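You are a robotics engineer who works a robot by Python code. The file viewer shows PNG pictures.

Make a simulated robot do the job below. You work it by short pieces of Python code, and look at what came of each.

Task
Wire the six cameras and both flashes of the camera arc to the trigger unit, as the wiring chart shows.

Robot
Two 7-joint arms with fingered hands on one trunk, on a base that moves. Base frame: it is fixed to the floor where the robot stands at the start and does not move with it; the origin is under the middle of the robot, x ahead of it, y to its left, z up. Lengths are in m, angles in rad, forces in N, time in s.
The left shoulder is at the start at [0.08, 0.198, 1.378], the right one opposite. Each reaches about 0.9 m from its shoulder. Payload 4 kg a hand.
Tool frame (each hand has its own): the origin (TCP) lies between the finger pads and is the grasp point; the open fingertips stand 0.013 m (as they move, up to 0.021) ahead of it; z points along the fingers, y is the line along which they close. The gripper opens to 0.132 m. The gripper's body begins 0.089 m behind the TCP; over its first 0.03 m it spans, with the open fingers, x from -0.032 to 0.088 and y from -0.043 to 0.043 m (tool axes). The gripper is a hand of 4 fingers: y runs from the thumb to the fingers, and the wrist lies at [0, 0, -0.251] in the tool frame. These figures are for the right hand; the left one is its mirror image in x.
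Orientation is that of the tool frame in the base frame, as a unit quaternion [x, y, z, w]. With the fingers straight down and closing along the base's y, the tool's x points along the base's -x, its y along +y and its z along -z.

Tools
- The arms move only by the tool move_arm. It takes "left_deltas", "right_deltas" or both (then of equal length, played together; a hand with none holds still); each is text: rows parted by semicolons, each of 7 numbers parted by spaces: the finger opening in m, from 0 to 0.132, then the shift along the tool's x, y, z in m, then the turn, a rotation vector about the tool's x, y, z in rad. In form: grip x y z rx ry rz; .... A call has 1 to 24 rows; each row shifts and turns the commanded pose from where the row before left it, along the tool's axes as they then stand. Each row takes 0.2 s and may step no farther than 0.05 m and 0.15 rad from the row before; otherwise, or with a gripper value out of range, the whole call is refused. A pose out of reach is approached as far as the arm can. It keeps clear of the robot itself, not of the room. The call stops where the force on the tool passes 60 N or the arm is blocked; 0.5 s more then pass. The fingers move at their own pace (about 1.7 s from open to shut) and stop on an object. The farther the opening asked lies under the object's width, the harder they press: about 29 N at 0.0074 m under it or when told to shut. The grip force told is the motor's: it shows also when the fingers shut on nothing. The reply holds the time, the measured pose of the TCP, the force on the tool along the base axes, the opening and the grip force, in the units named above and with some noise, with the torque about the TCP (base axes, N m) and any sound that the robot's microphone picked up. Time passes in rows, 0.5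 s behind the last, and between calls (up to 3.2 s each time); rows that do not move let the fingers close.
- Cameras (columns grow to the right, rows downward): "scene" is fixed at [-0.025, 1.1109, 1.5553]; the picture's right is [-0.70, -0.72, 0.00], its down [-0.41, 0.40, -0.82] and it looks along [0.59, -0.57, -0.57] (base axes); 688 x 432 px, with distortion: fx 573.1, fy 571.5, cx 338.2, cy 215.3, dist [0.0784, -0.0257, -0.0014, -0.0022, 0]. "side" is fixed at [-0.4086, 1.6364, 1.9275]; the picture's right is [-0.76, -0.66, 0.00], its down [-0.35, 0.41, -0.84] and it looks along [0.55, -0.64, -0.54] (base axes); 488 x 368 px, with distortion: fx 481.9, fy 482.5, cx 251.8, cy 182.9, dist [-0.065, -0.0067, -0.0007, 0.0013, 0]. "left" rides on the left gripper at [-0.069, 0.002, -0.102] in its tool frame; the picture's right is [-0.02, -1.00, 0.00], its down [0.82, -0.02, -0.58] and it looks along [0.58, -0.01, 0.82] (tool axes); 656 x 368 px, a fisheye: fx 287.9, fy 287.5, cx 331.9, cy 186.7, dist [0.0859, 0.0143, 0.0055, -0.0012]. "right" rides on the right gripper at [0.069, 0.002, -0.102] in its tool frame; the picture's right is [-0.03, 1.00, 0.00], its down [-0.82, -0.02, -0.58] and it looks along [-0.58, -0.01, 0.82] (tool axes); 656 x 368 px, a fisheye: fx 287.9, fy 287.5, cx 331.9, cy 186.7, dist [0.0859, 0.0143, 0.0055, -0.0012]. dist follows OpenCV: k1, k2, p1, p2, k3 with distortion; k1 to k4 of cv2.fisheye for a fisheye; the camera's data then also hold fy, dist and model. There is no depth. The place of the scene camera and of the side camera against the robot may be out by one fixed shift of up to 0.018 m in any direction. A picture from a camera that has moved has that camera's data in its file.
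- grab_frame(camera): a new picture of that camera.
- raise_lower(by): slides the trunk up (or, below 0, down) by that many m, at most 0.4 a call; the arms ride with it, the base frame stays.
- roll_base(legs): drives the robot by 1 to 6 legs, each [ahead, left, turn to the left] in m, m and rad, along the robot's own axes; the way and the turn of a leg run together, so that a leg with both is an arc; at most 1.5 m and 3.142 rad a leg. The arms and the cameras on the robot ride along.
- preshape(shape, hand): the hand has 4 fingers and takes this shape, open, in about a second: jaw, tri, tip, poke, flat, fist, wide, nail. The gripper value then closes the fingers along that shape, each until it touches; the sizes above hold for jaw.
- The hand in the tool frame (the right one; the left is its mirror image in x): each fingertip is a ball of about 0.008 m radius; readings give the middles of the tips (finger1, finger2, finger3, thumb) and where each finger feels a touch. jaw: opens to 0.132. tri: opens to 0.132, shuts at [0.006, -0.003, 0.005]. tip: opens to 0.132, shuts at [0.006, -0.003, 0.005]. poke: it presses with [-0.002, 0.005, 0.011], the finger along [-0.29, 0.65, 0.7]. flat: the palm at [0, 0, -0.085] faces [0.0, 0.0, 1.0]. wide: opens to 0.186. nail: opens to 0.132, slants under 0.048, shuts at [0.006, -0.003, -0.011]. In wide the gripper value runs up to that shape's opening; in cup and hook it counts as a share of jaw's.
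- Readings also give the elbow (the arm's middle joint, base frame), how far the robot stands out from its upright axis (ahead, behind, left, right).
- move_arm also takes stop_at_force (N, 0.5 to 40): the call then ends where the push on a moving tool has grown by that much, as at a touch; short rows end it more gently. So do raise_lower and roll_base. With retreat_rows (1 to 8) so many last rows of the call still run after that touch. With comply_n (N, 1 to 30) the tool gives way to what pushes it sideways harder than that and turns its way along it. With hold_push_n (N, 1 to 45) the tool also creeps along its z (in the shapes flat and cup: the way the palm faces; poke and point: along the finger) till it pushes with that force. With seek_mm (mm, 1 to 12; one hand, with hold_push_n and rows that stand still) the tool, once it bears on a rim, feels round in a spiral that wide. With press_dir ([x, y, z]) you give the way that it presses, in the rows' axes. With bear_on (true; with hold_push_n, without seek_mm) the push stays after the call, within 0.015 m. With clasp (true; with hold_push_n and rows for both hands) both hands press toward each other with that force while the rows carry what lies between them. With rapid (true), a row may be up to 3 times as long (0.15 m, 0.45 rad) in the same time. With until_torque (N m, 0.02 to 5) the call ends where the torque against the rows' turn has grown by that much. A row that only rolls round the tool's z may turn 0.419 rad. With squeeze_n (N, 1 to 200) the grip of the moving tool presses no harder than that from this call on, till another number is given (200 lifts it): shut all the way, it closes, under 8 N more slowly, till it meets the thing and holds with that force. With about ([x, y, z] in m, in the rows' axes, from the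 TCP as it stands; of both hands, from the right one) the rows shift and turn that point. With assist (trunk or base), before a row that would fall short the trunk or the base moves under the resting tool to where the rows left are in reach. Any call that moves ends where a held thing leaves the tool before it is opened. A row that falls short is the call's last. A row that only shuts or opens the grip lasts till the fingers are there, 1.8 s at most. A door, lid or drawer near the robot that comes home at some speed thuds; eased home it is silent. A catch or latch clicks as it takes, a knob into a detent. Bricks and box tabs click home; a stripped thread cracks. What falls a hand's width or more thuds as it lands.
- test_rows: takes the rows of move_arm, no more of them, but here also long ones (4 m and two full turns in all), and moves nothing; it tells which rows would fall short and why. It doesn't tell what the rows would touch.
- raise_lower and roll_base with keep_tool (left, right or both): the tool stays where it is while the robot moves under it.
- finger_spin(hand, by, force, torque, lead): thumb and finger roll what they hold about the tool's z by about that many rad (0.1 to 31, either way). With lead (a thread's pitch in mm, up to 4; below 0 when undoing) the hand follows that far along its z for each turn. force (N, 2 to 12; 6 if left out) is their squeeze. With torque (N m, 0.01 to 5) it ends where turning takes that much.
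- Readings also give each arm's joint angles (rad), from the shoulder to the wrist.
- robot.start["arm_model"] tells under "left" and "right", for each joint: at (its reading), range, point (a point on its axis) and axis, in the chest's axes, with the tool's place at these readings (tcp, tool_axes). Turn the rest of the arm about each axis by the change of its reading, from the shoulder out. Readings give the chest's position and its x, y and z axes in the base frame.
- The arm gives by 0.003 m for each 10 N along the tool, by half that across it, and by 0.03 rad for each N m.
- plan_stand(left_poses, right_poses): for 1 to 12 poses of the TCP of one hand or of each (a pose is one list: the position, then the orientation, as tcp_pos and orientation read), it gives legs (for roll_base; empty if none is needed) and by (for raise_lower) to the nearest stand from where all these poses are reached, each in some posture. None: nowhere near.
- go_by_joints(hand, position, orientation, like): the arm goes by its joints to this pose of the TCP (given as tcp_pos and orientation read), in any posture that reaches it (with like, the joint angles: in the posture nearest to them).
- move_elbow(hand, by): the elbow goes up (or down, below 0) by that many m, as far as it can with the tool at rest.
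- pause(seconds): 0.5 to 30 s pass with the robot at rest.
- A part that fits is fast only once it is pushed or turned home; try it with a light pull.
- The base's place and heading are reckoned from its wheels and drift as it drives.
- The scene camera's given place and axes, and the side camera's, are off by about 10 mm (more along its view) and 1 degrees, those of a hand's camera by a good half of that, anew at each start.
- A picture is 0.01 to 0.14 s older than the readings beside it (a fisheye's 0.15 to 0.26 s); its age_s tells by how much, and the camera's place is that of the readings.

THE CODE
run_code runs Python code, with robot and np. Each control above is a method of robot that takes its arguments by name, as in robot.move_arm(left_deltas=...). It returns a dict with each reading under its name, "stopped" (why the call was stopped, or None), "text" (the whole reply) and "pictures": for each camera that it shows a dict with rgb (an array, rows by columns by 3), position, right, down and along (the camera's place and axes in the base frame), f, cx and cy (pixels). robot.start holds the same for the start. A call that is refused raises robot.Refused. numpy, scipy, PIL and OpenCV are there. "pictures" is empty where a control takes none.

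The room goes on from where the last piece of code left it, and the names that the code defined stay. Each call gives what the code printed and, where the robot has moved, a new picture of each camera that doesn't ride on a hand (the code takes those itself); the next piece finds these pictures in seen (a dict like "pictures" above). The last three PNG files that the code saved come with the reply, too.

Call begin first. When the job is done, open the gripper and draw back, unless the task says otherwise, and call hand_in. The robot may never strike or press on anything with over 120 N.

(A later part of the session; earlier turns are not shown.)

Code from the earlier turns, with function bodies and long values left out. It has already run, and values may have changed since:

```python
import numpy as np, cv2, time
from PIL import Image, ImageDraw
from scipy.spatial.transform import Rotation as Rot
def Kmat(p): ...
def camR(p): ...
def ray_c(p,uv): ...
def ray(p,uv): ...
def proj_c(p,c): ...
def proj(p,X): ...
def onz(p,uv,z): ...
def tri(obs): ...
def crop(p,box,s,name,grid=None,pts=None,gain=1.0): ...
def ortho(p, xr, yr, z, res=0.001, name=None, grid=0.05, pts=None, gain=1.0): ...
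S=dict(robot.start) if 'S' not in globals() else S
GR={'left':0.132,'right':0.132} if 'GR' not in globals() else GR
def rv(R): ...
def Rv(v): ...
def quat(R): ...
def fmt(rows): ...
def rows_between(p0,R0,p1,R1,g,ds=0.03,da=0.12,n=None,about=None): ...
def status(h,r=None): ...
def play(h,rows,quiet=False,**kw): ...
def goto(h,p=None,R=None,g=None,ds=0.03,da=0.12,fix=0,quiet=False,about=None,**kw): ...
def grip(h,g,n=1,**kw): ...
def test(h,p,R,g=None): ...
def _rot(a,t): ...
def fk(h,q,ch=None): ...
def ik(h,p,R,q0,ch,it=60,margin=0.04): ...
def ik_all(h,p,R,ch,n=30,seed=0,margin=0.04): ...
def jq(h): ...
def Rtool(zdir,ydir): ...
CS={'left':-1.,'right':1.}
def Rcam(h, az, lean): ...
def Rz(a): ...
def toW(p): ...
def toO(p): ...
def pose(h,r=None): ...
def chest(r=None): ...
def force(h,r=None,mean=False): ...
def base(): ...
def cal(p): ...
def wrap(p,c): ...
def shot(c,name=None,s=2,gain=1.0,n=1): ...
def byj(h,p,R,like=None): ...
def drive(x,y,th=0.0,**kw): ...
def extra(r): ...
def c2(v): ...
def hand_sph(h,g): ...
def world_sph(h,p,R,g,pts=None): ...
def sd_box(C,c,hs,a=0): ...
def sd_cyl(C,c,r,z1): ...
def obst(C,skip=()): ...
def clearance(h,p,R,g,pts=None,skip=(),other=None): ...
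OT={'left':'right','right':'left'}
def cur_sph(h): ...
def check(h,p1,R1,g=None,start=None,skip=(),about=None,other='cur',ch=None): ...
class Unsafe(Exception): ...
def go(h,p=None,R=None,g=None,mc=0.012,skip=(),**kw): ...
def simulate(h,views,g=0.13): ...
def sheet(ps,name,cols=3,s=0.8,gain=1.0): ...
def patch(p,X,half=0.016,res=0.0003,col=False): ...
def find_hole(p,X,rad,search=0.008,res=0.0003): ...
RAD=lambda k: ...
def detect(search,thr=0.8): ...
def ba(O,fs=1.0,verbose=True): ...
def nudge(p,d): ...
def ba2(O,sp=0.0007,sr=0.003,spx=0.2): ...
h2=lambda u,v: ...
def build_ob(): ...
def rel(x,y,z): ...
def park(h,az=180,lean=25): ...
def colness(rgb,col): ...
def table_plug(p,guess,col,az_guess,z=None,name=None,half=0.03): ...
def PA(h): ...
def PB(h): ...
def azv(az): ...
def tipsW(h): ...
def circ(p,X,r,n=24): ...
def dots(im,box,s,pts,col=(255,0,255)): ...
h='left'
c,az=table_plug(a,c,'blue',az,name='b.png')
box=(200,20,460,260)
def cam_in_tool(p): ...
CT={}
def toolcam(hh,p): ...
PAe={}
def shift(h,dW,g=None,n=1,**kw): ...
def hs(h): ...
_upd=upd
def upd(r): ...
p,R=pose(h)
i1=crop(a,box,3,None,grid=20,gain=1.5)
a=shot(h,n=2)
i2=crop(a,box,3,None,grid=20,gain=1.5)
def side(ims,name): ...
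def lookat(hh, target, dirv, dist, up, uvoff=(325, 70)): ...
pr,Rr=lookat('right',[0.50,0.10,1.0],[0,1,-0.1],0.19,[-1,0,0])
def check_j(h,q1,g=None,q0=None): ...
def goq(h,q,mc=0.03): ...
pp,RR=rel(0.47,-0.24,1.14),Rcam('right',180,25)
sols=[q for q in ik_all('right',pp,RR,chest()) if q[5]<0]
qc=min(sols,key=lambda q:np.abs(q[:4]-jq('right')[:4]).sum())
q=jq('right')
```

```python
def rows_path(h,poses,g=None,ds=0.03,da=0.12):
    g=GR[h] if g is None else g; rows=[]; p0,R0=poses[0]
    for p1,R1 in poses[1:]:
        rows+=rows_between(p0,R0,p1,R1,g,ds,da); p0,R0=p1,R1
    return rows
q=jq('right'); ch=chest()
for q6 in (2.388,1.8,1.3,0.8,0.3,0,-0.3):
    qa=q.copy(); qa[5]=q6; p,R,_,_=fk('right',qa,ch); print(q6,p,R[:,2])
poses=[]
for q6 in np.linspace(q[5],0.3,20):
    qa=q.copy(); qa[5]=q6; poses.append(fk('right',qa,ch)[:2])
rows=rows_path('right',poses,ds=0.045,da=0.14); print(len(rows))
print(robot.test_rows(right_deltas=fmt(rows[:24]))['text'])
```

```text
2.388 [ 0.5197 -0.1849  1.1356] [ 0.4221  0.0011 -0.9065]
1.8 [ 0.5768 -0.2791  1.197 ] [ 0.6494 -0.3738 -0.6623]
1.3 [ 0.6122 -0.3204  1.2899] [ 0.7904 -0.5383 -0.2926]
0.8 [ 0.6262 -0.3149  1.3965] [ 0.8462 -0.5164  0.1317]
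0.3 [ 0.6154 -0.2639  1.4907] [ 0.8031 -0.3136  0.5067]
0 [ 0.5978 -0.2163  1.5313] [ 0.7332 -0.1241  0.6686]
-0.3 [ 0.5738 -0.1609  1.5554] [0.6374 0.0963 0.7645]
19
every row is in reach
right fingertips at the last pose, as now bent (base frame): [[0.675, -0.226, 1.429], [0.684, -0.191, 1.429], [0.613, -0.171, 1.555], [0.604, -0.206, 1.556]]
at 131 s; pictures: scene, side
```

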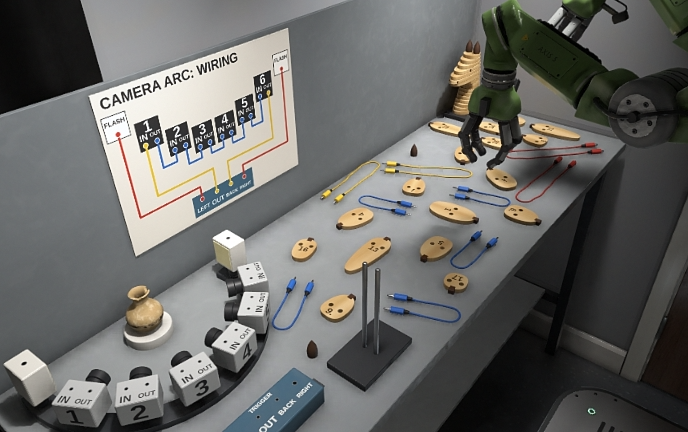

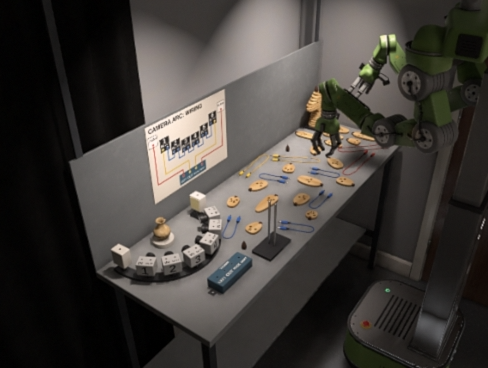

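```python
def goq(h,q1,mc=0.03,n=16):
    c=check_j(h,q1)
    if c[0]<mc: raise Unsafe(str(c))
    q0=jq(h); ch=chest(); poses=[fk(h,q0+(np.array(q1)-q0)*s,ch)[:2] for s in np.linspace(0,1,n)]
    r=play(h,rows_path(h,poses)); print('q',jq(h),'wanted',np.round(q1,2),c); return r
qa=jq('right'); qa[5]=0.5; goq('right',qa)
qa=jq('right'); qa[5]=-0.7; goq('right',qa)
if jq('right')[5]<-0.3:
    qb=qc.copy(); qb[5]=-1.0; goq('right',qb)
    goq('right',qc)
for up in ([1,0,0],[0,0,-1],[-1,0,0],[0,0,1]):
    pr,Rr=lookat('right',[0.50,0.10,1.0],[0,1,-0.1],0.19,up); print(pr,check('right',pr,Rr))
```

```text
q [ 0.173 -0.393  0.995  1.861  2.431  0.653  0.323] wanted [ 0.18 -0.7   1.42  1.59  2.31  0.5   0.55] (np.float64(0.1284752005353001), 'other')
q [ 0.176 -0.384  0.998  1.861  2.423 -0.693  0.335] wanted [ 0.17 -0.39  1.    1.86  2.43 -0.7   0.32] (np.float64(0.21744454793315332), 'panel')
q [ 0.166 -0.377  1.012  1.841  0.991 -1.131 -0.593] wanted [ 0.16 -0.64  1.38  1.6   1.01 -1.   -0.75] (np.float64(0.13562559488130804), 'other')
q [ 0.168 -0.632  1.363  1.613  1.026 -2.463 -0.733] wanted [ 0.16 -0.64  1.38  1.6   1.01 -2.45 -0.75] (np.float64(0.10786023360596096), 'other')
[0.4547 0.0302 1.0125] (np.float64(-0.0006221106649422527), 'other', np.float64(0.13416468674549858), array([ 0.4736,  0.1263, -0.3849,  2.1944,  2.7889, -2.8623, -3.002 ]))
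[0.5055 0.0341 1.0521] (np.float64(0.02196002911299973), 'other', np.float64(8.142121714671115e-06), array([ 0.1831, -0.2081,  0.6846,  1.2377,  2.0988, -2.2635, -2.2394]))
[0.5453 0.0291 1.0016] (np.float64(0.006031504860424388), 'other', np.float64(0.000186153452822309), array([ 0.174 ,  0.3281,  0.5618,  0.2478,  2.243 , -2.3976, -1.126 ]))
[0.4945 0.0251 0.962 ] (np.float64(0.05131590734499113), 'other', np.float64(0.00013804958453431546), array([ 0.2468,  0.0657,  0.7513,  0.0349,  2.335 , -2.271 ,  0.1103]))
at 152 s; pictures: scene, side
```

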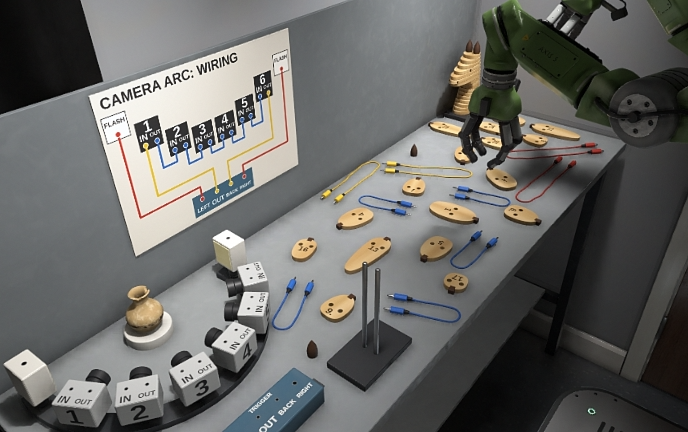

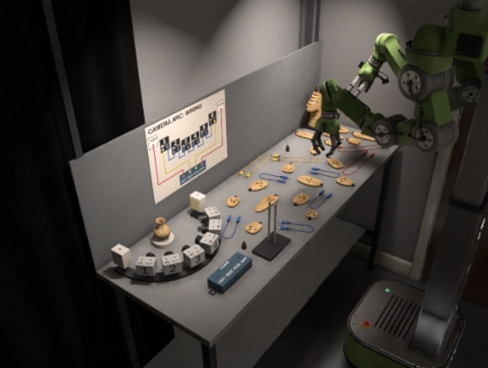

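```python
grip('right',0.13)
pr,Rr=lookat('right',[0.50,0.10,1.0],[0,1,-0.1],0.21,[0,0,-1],uvoff=(325,90))
go('right',pr,Rr)
upd(robot.pause(seconds=0.5))
ims=[]
def snapside():
    b=shot('right',n=3); bx=(235,20,415,160); im=crop(b,bx,4,None,grid=20,gain=1.8)
    for t in tipsW('left')[[0,3]]: dots(im,bx,4,circ(b,t,0.008))
    hs('left'); return im.rotate(180),b
i,b=snapside(); ims.append(i)
upd(robot.preshape(shape='nail',hand='left')); GR['left']=0.132
for g in (0.03,0.021,0.011):
    grip('left',g,n=2); i,b=snapside(); ims.append(i)
side(ims[:2],'a.png'); side(ims[2:],'b.png'); crop(b,(0,0,656,368),2,'c.png',gain=1.5)
```

```text
right err [-0.0012  0.0009 -0.0011] ang 0.006 F [-0.8, 0.4, 0.9] w 0.1308
left w 0.0214 ff 0.1 F [-0.5  0.4 -0.2] tips [[-0.0175, 0.0188, 0.0054], [0.0174, 0.0189, 0.0055], [0.0185, -0.019, 0.0052], [-0.0185, -0.019, 0.0051]] touch None
left w 0.0271 ff 0.1 F [-0.2  0.1 -0.8] tips [[-0.0177, 0.0208, -0.0112], [0.0181, 0.021, -0.0111], [0.0178, -0.0214, -0.0109], [-0.018, -0.0227, -0.0107]] touch None
left w 0.0165 ff 0.0 F [-0.3 -0.2  0.1] tips [[-0.0184, 0.0151, -0.012], [0.018, 0.0155, -0.0127], [0.0175, -0.0151, -0.0118], [-0.018, -0.0171, -0.0113]] touch None
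left w 0.0091 ff 0.1 F [0.5 0.7 0. ] tips [[-0.0174, 0.0134, -0.0109], [0.0177, 0.0124, -0.0113], [0.0173, -0.0131, -0.0109], [-0.0182, -0.0128, -0.0112]] touch None
at 162 s; pictures: scene, side, a.png, b.png, c.png
```

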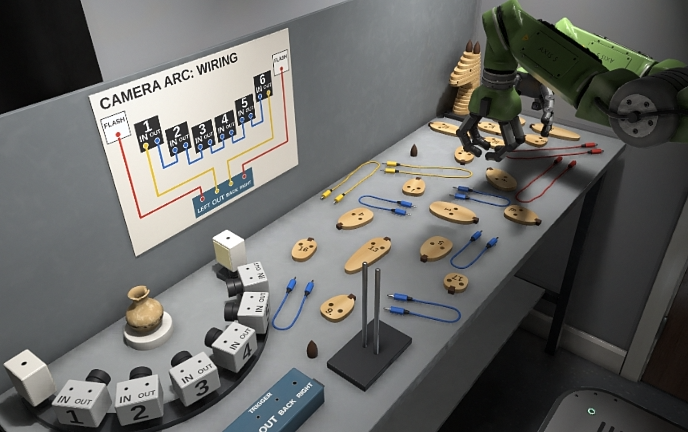

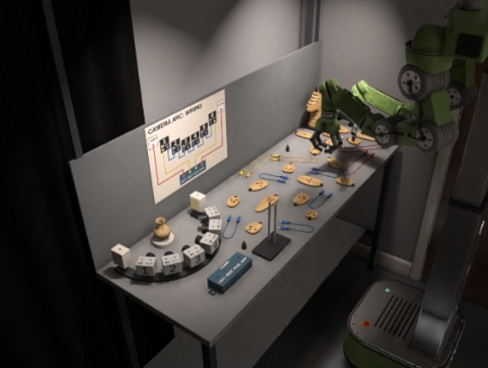

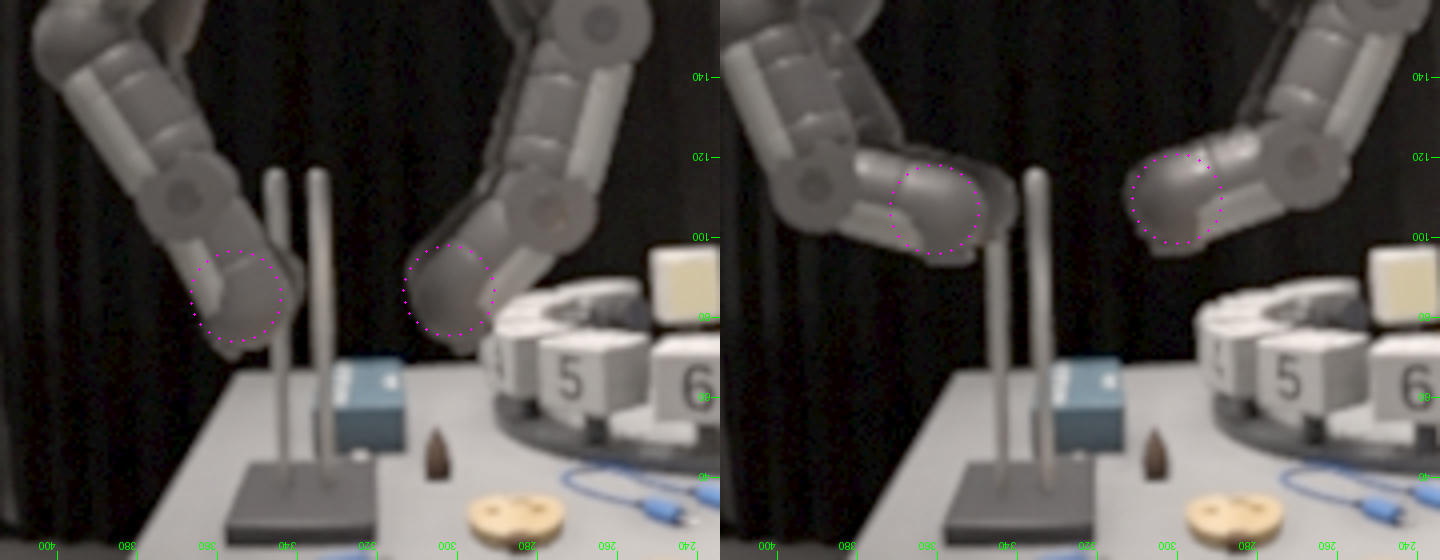

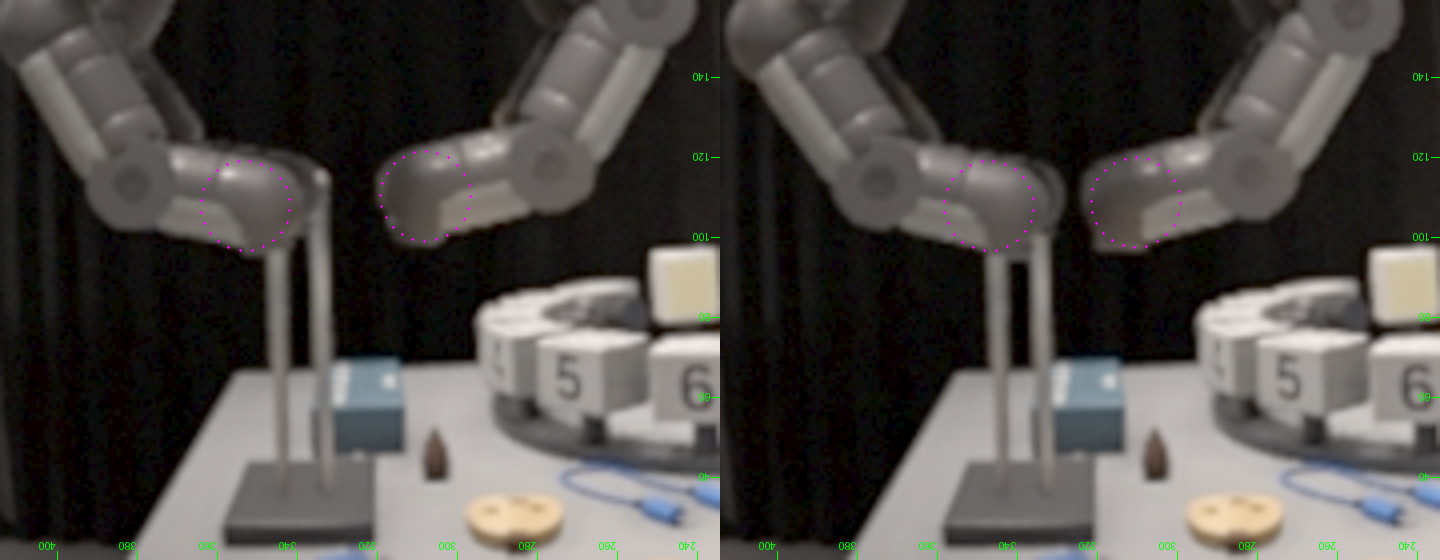

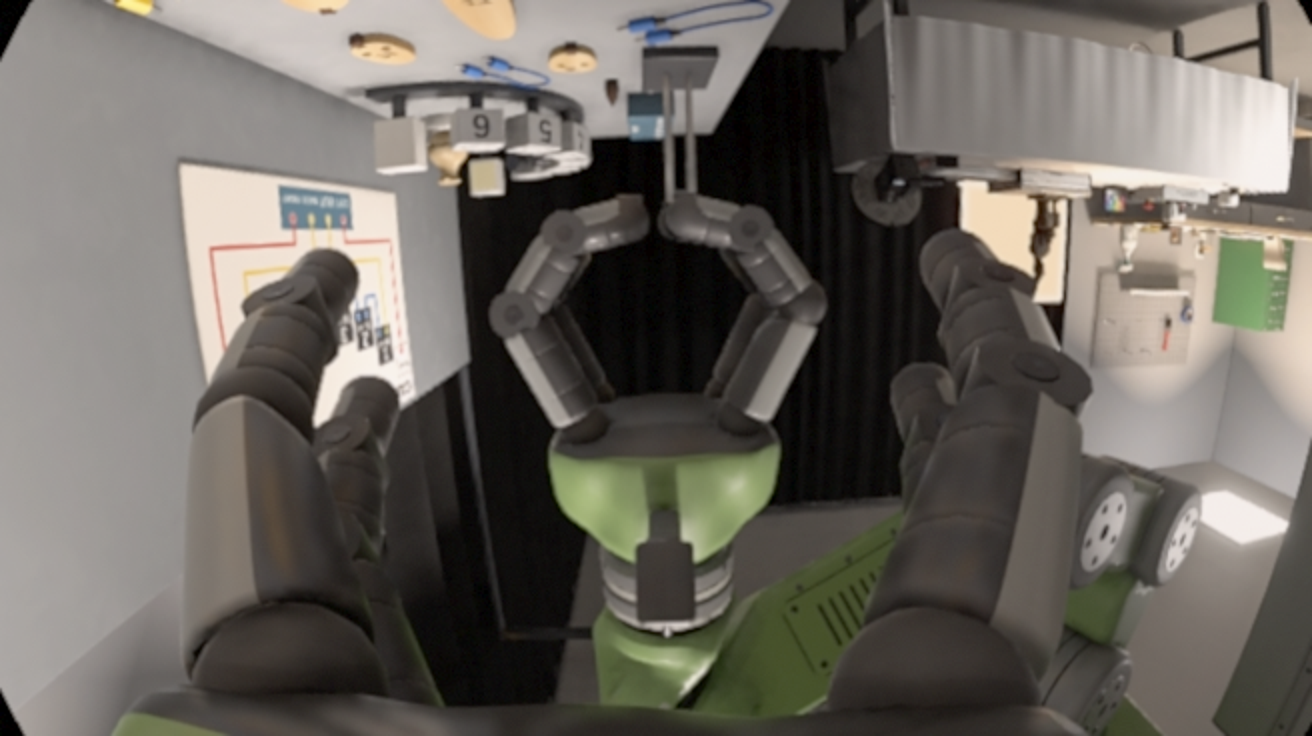

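```python
ZT=0.8195
park('right')
upd(robot.preshape(shape='jaw',hand='left')); GR['left']=0.132; grip('left',0.022)
h='left'
go(h,np.array([0.448,0.159,0.86])-Rcam(h,-91,10)@PAe[h],Rcam(h,-91,10),fix=1)
upd(robot.pause(seconds=0.5)); a=shot(h,n=2); c,az=table_plug(a,(0.448,0.155),'blue',-90)
R=Rcam(h,az,10); p=pose(h)[0]
Anow=a['position']+camR(a)@(CT[h][1].T@(PAe[h]-CT[h][0])); print(Anow,p+pose(h)[1]@PAe[h])
tgt=c-azv(az)*0.003; tgt[2]=ZT+0.0097+0.0015
shift(h,tgt-Anow,n=6,stop_at_force=3); hs(h)
shift(h,[-0.028,0,0],n=8); hs(h)
shift(h,[0.004,0,0]); shift(h,[0,0,0.035],n=2)
upd(robot.pause(seconds=0.5)); a=shot(h,n=2); crop(a,box,4,'a.png',grid=20,gain=1.5)
c,az=table_plug(a,c+[-0.02,0,0],'blue',-90); c2,az2=table_plug(a,(0.484,0.155),'blue',-90)
```

```text
left err [0.001  0.0006 0.0008] ang 0.007 F [-0.4, -0.3, -0.6] w 0.0208
plug [0.4477 0.1563] az -92.3 L 0.0275 W 0.0118
[0.4506 0.1586 0.8617] [0.449  0.1598 0.8605]
left w 0.0208 ff 0.0 F [-0.2  0.1  2.3] tips [[-0.0184, 0.0187, 0.0045], [0.0179, 0.0191, 0.0052], [0.0179, -0.0192, 0.0053], [-0.0174, -0.0188, 0.0041]] touch [[-0.0232, 0.0179, 0.0151], None, None, [-0.0228, -0.0207, 0.0136]]
left w 0.0216 ff 0.0 F [0.  0.1 0. ] tips [[-0.0184, 0.0187, 0.0045], [0.0179, 0.0191, 0.0052], [0.0179, -0.0192, 0.0053], [-0.0174, -0.0188, 0.0041]] touch None
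plug [0.4261 0.1562] az -101.2 L 0.0272 W 0.0116
plug [0.4837 0.154 ] az -93.0 L 0.0283 W 0.0133
at 177 s; pictures: scene, side, a.png
```

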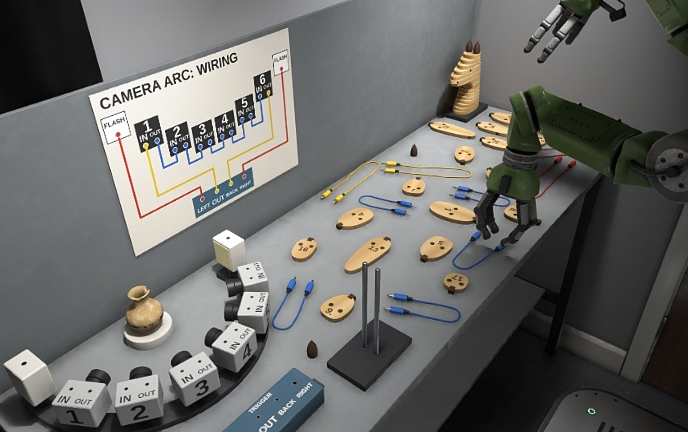

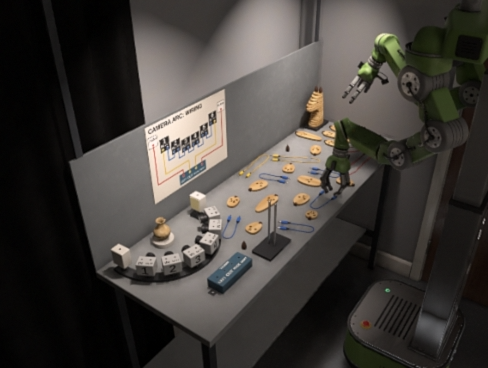

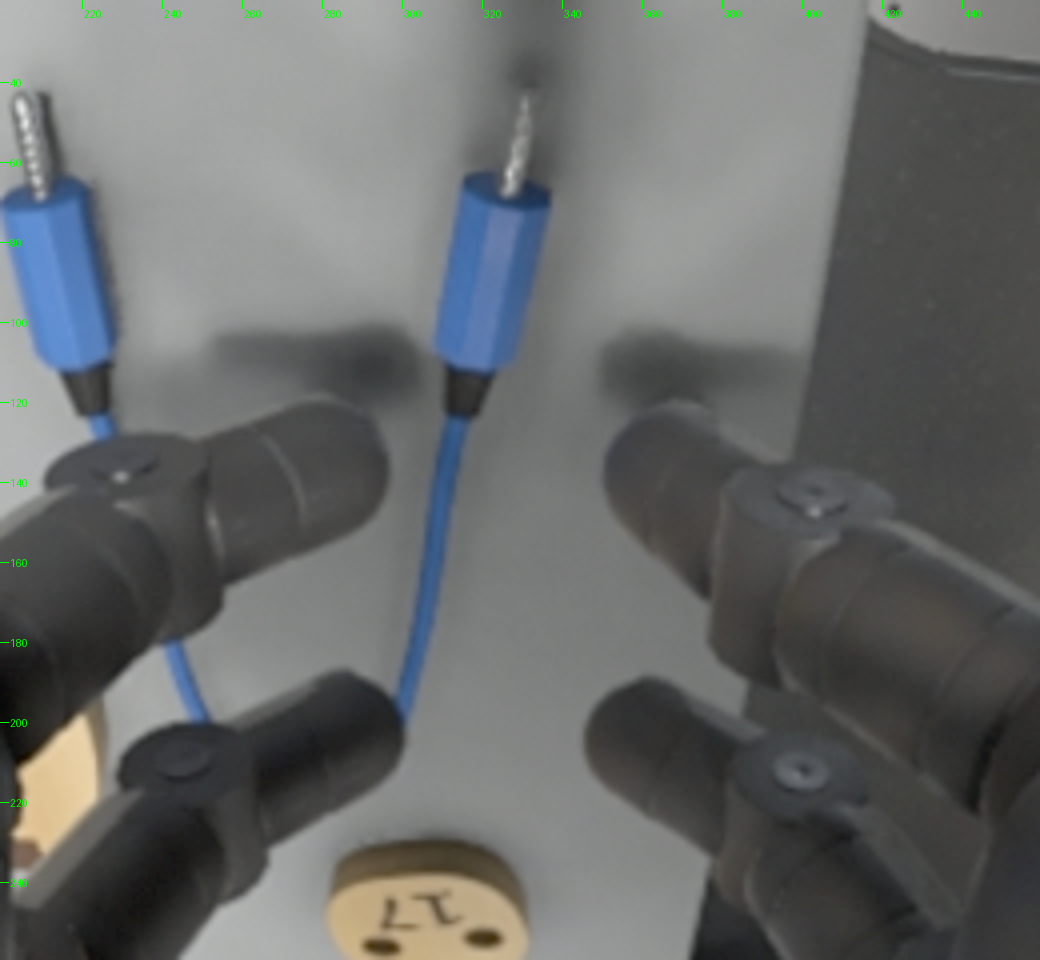

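```python
def truepose(h,p):
    # tool pose as told by the camera data of picture p
    R=camR(p)@CT[h][1].T; return p['position']-R@CT[h][0],R
def PN(h): return PAe[h]+[0,0,-0.016]
def rel_move(h,pt,Rt,p0,R0,g=None,ds=0.02,da=0.1,about=None,**kw):
    g=GR[h] if g is None else g
    return play(h,rows_between(p0,R0,np.array(pt,float),Rt,g,ds,da,about=about),**kw)
upd(robot.preshape(shape='nail',hand=h)); GR[h]=0.132; grip(h,0.025,n=1); grip(h,0.025,n=2); hs(h)
R=Rcam(h,az,8); pin=c-azv(az)*0.003
rel_move(h,pin+[0,0,0.02]-R@PN(h),R,*truepose(h,a))
upd(robot.pause(seconds=0.5)); a=shot(h,n=2); c,az=table_plug(a,c,'blue',az); i1=crop(a,box,3,None,grid=20,gain=1.5)
pin=c-azv(az)*0.003; p0,R0=truepose(h,a); d=pin+[0,0,0.008]-(p0+R0@PN(h)); print(d)
shift(h,[d[0],d[1],0]); shift(h,[0,0,d[2]],n=3,stop_at_force=3); hs(h)
r=shift(h,[0,0,-0.010],n=10,stop_at_force=2.5); hs(h); print(tipsW(h))
a=shot(h,n=2); i2=crop(a,box,3,None,grid=20,gain=1.5); side([i1,i2],'a.png')
```

```text
left w 0.024 ff 0.1 F [ 0.1  0.2 -0.1] tips [[-0.0181, 0.0205, -0.0113], [0.0179, 0.0209, -0.0107], [0.0181, -0.0195, -0.0108], [-0.0179, -0.0194, -0.0106]] touch None
plug [0.4256 0.1572] az -101.5 L 0.0284 W 0.0118
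[ 0.0014  0.0003 -0.0138]
left w 0.024 ff 0.0 F [0.9 1.1 0.1] tips [[-0.0181, 0.0205, -0.0113], [0.0179, 0.0209, -0.0107], [0.0181, -0.0195, -0.0108], [-0.0179, -0.0194, -0.0106]] touch None
   >> stopped in row 7 (left hand): the force on the tool changed by as much as was asked; the commanded pose now lies on the row's line, as far along as the tool got
STOPPED stopped in row 7 (left hand): the force on the tool changed by as much as was asked; the commanded pose now lies on the row's line, as far along as the tool got
left w 0.0253 ff 0.0 F [ 0.3 -0.3  1.1] tips [[-0.0178, 0.0204, -0.0104], [0.0179, 0.0209, -0.0107], [0.0181, -0.0195, -0.0108], [-0.0175, -0.0207, -0.0108]] touch [[-0.0232, 0.0158, -0.0024], None, None, None]
[[0.4467 0.1577 0.8276]
 [0.4541 0.1922 0.833 ]
 [0.4145 0.2003 0.8331]
 [0.4064 0.166  0.828 ]]
at 186 s; pictures: scene, side, a.png
```

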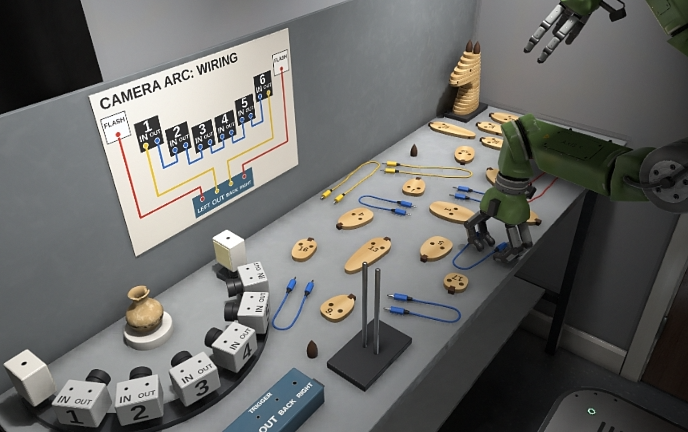

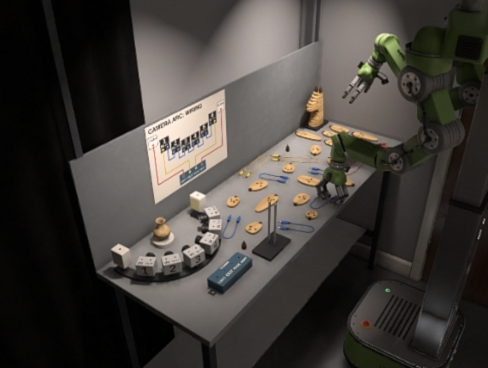

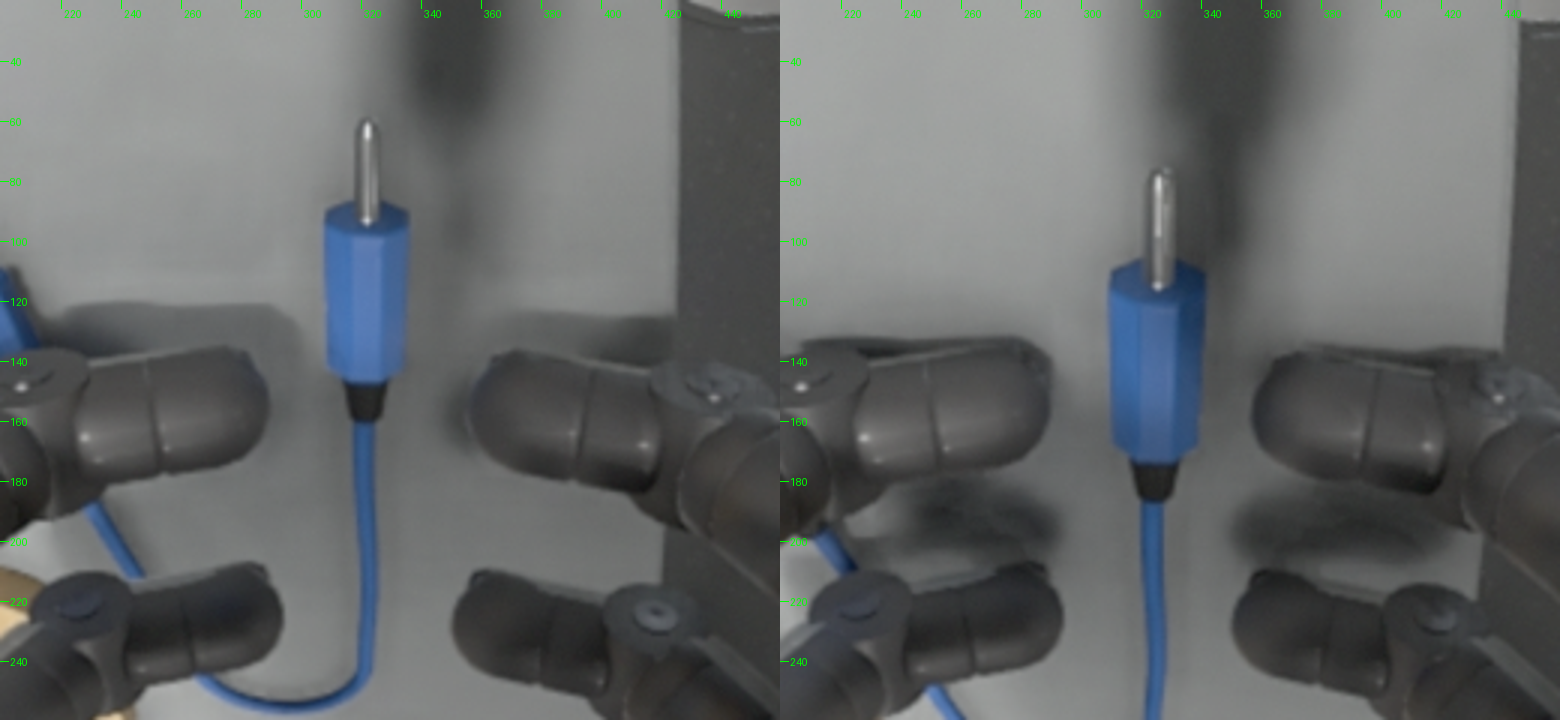

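```python
r=grip(h,0.0,n=6,squeeze_n=5,hold_push_n=3); hs(h)
a=shot(h,n=2); i1=crop(a,box,3,None,grid=20,gain=1.5)
r=shift(h,[0,0,0.032],n=4); hs(h)
a=shot(h,n=2); i2=crop(a,box,3,None,grid=20,gain=1.5); side([i1,i2],'a.png')
```

```text
left w 0.0039 ff 5.1 F [-1.8 -0.4  4. ] tips [[-0.0182, 0.0118, -0.0102], [0.0177, 0.0046, -0.0109], [0.018, -0.0071, -0.0107], [-0.0168, -0.0116, -0.012]] touch [[-0.0186, 0.0062, -0.009], None, None, [-0.0201, -0.0072, -0.0089]]
left w 0.0037 ff 5.2 F [ 0.6  0.3 -0.3] tips [[-0.0182, 0.0118, -0.0102], [0.0177, 0.0046, -0.0109], [0.018, -0.0071, -0.0107], [-0.0178, -0.0126, -0.011]] touch [[-0.0182, 0.0048, -0.0109], None, None, [-0.0191, -0.0068, -0.0107]]
at 190 s; pictures: scene, side, a.png
```

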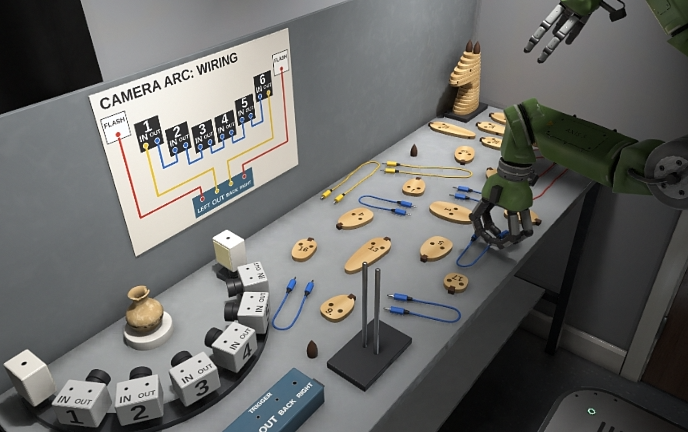

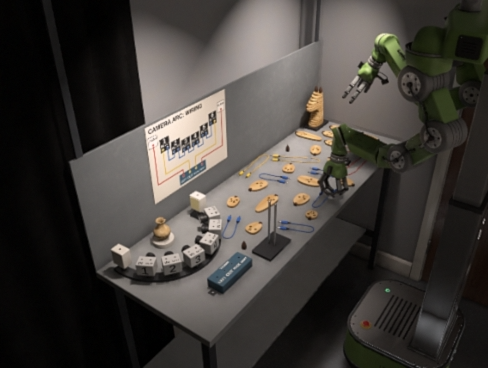

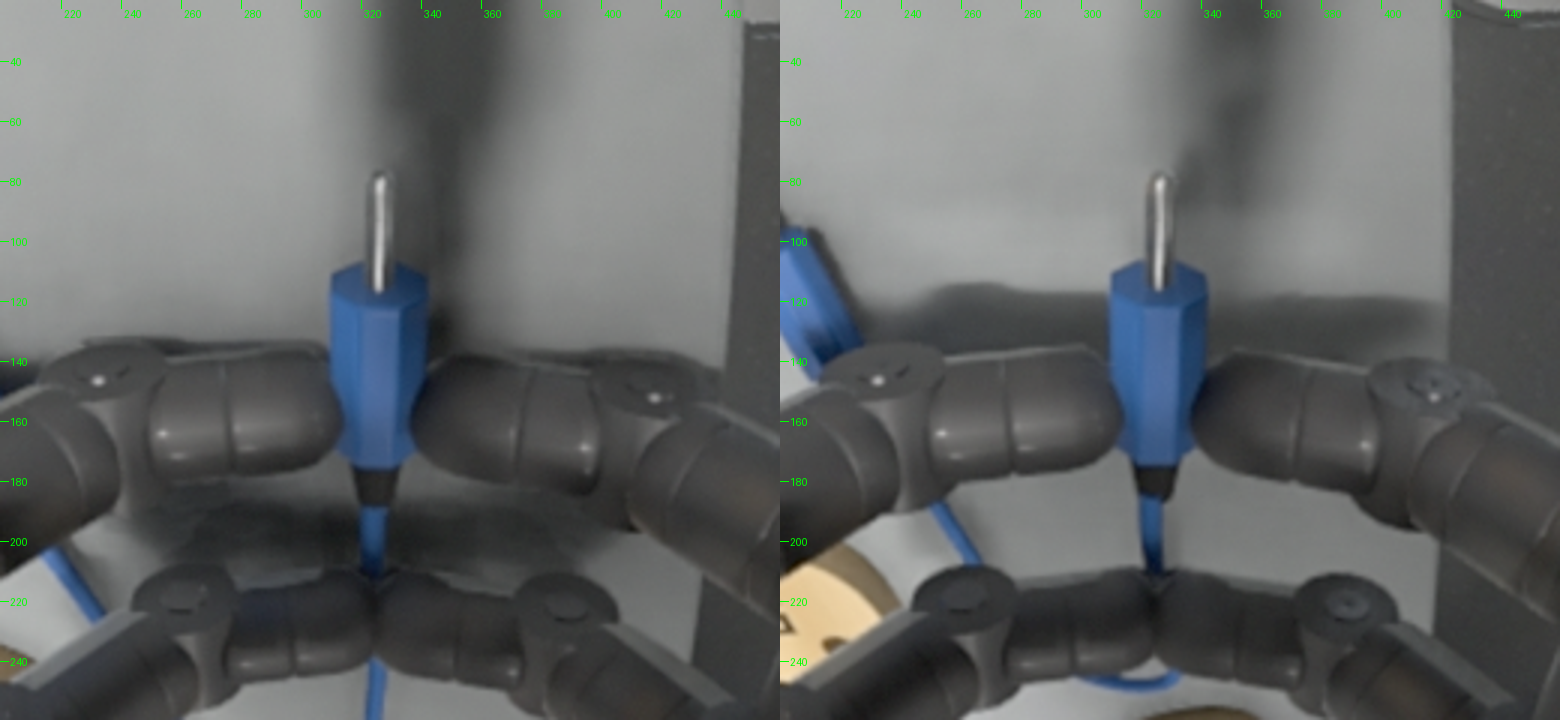

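```python
r=grip(h,0.0,n=3,squeeze_n=12); hs(h)
p,R=pose(h)
shift(h,[0.03,0.0,0.09],n=10); hs(h)
pr,Rr=lookat('right',[0.47,0.17,0.92],[0.1,1,-0.45],0.30,[0,0,-1],uvoff=(325,110))
go('right',pr,Rr)
upd(robot.pause(seconds=0.5)); b=shot('right',n=2); crop(b,(150,0,500,260),4,None,gain=1.5).rotate(180).save('a.png')
```

```text
left w 0.0029 ff 12.1 F [ 0.1 -0.9  0.5] tips [[-0.0185, 0.0097, -0.0108], [0.0177, 0.0046, -0.0109], [0.018, -0.0071, -0.0107], [-0.0178, -0.0119, -0.011]] touch [[-0.0183, 0.0045, -0.0114], None, None, [-0.019, -0.0063, -0.0111]]
left w 0.0028 ff 11.7 F [0.2 0.8 0. ] tips [[-0.0185, 0.0097, -0.0108], [0.0182, 0.0045, -0.0114], [0.018, -0.0071, -0.0107], [-0.0178, -0.0119, -0.011]] touch [[-0.0178, 0.0045, -0.0108], None, None, [-0.0186, -0.0072, -0.011]]
right err [ 0.0011 -0.0001  0.0005] ang 0.007 F [-0.3, 0.4, -0.1] w 0.1308
at 197 s; pictures: scene, side, a.png
```

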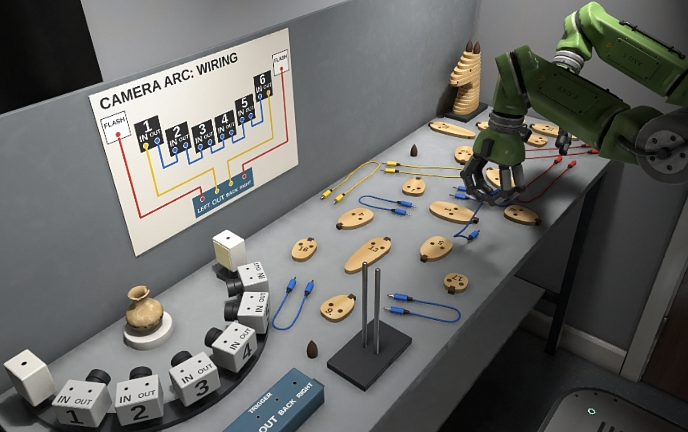

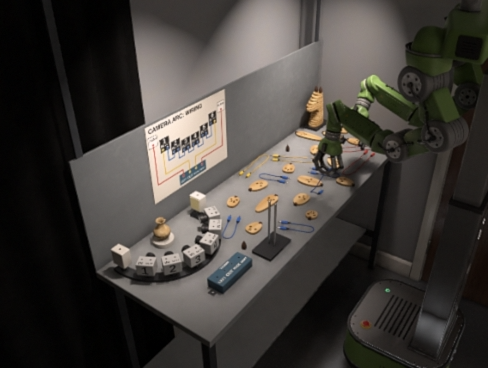

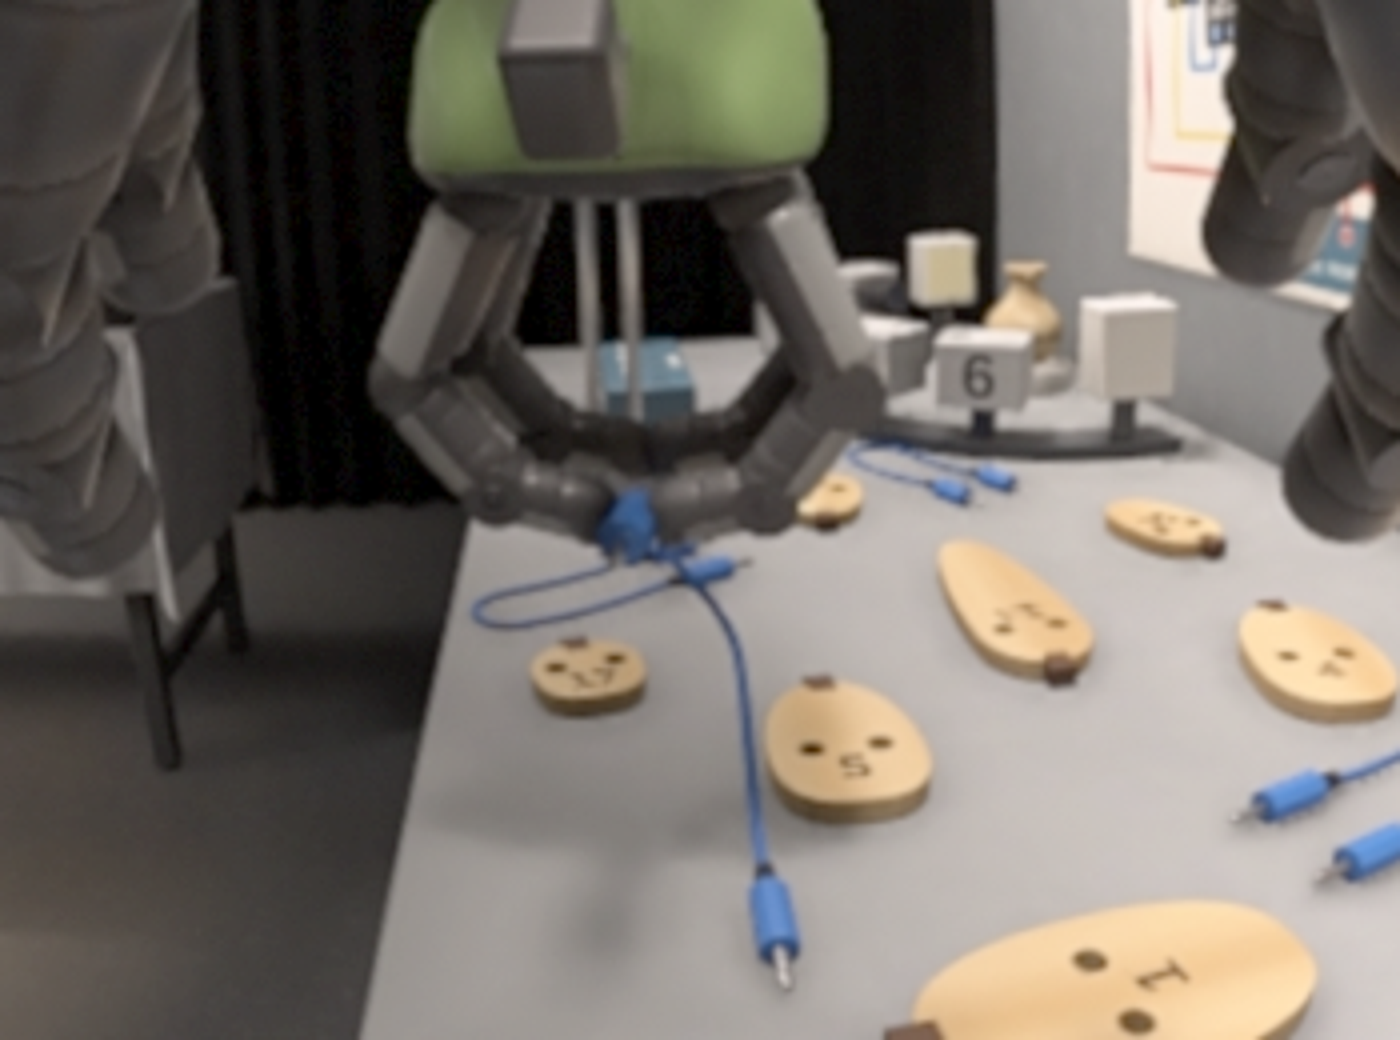

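```python
R=Rcam(h,-101,8)
print(check(h,np.array([0.50,0.15,1.13])-R@PN(h),R))
go(h,np.array([0.50,0.15,1.13])-R@PN(h),R,ds=0.008); hs(h)
pr,Rr=lookat('right',[0.49,0.19,0.97],[0.1,1,-0.3],0.30,[0,0,-1],uvoff=(325,110))
go('right',pr,Rr)
ims=[]
for i in range(3):
    upd(robot.pause(seconds=0.7)); b=shot('right'); ims.append(crop(b,(260,0,400,300),3.5,None,gain=1.5).rotate(180))
side(ims,'a.png')
crop(shot('scene'),(400,60,600,260),4,'b.png',gain=1.3)
```

```text
(np.float64(0.04640683661474802), 'other', np.float64(0.018726290179618032), array([-0.326 , -0.4237,  1.6581,  0.8477,  1.1345, -2.8623,  1.3416]))
Traceback (most recent call last):
  File "code31", line 3, in <module>
    go(h,np.array([0.50,0.15,1.13])-R@PN(h),R,ds=0.008); hs(h)
    ~~^^^^^^^^^^^^^^^^^^^^^^^^^^^^^^^^^^^^^^^^^^^^^^^^^
Unsafe: left clearance 0.0464 to other, ik err 0.0187 q [-0.326  -0.4237  1.6581  0.8477  1.1345 -2.8623  1.3416]
at 197 s; pictures: none, as the robot has not moved
```

```python
def tiltf(R,deg): return Rv([0,-np.radians(deg),0])@R
R=tiltf(Rcam(h,-101,8),25)
go(h,np.array([0.51,0.15,1.13])-R@PN(h),R,ds=0.008); hs(h)
pr,Rr=lookat('right',[0.50,0.19,0.97],[0.1,1,-0.3],0.30,[0,0,-1],uvoff=(325,110))
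go('right',pr,Rr)
ims=[]
for i in range(3):
    upd(robot.pause(seconds=0.7)); b=shot('right'); ims.append(crop(b,(260,0,400,300),3.5,None,gain=1.5).rotate(180))
side(ims,'a.png')
crop(shot('scene'),(400,60,600,260),4,'b.png',gain=1.3)
```

```text
left err [0.     0.0018 0.0002] ang 0.007 F [0.4, 0.6, -0.1] w 0.0027
left w 0.0027 ff 12.1 F [ 0.5  0.6 -0.1] tips [[-0.0185, 0.0097, -0.0108], [0.0182, 0.0045, -0.0114], [0.018, -0.0071, -0.0107], [-0.0178, -0.0119, -0.011]] touch [[-0.0179, 0.0055, -0.0104], None, None, [-0.0185, -0.0068, -0.0098]]
right err [-0.0002 -0.0005  0.001 ] ang 0.005 F [-0.1, -0.1, 0.3] w 0.1308
at 206 s; pictures: scene, side, a.png, b.png
```

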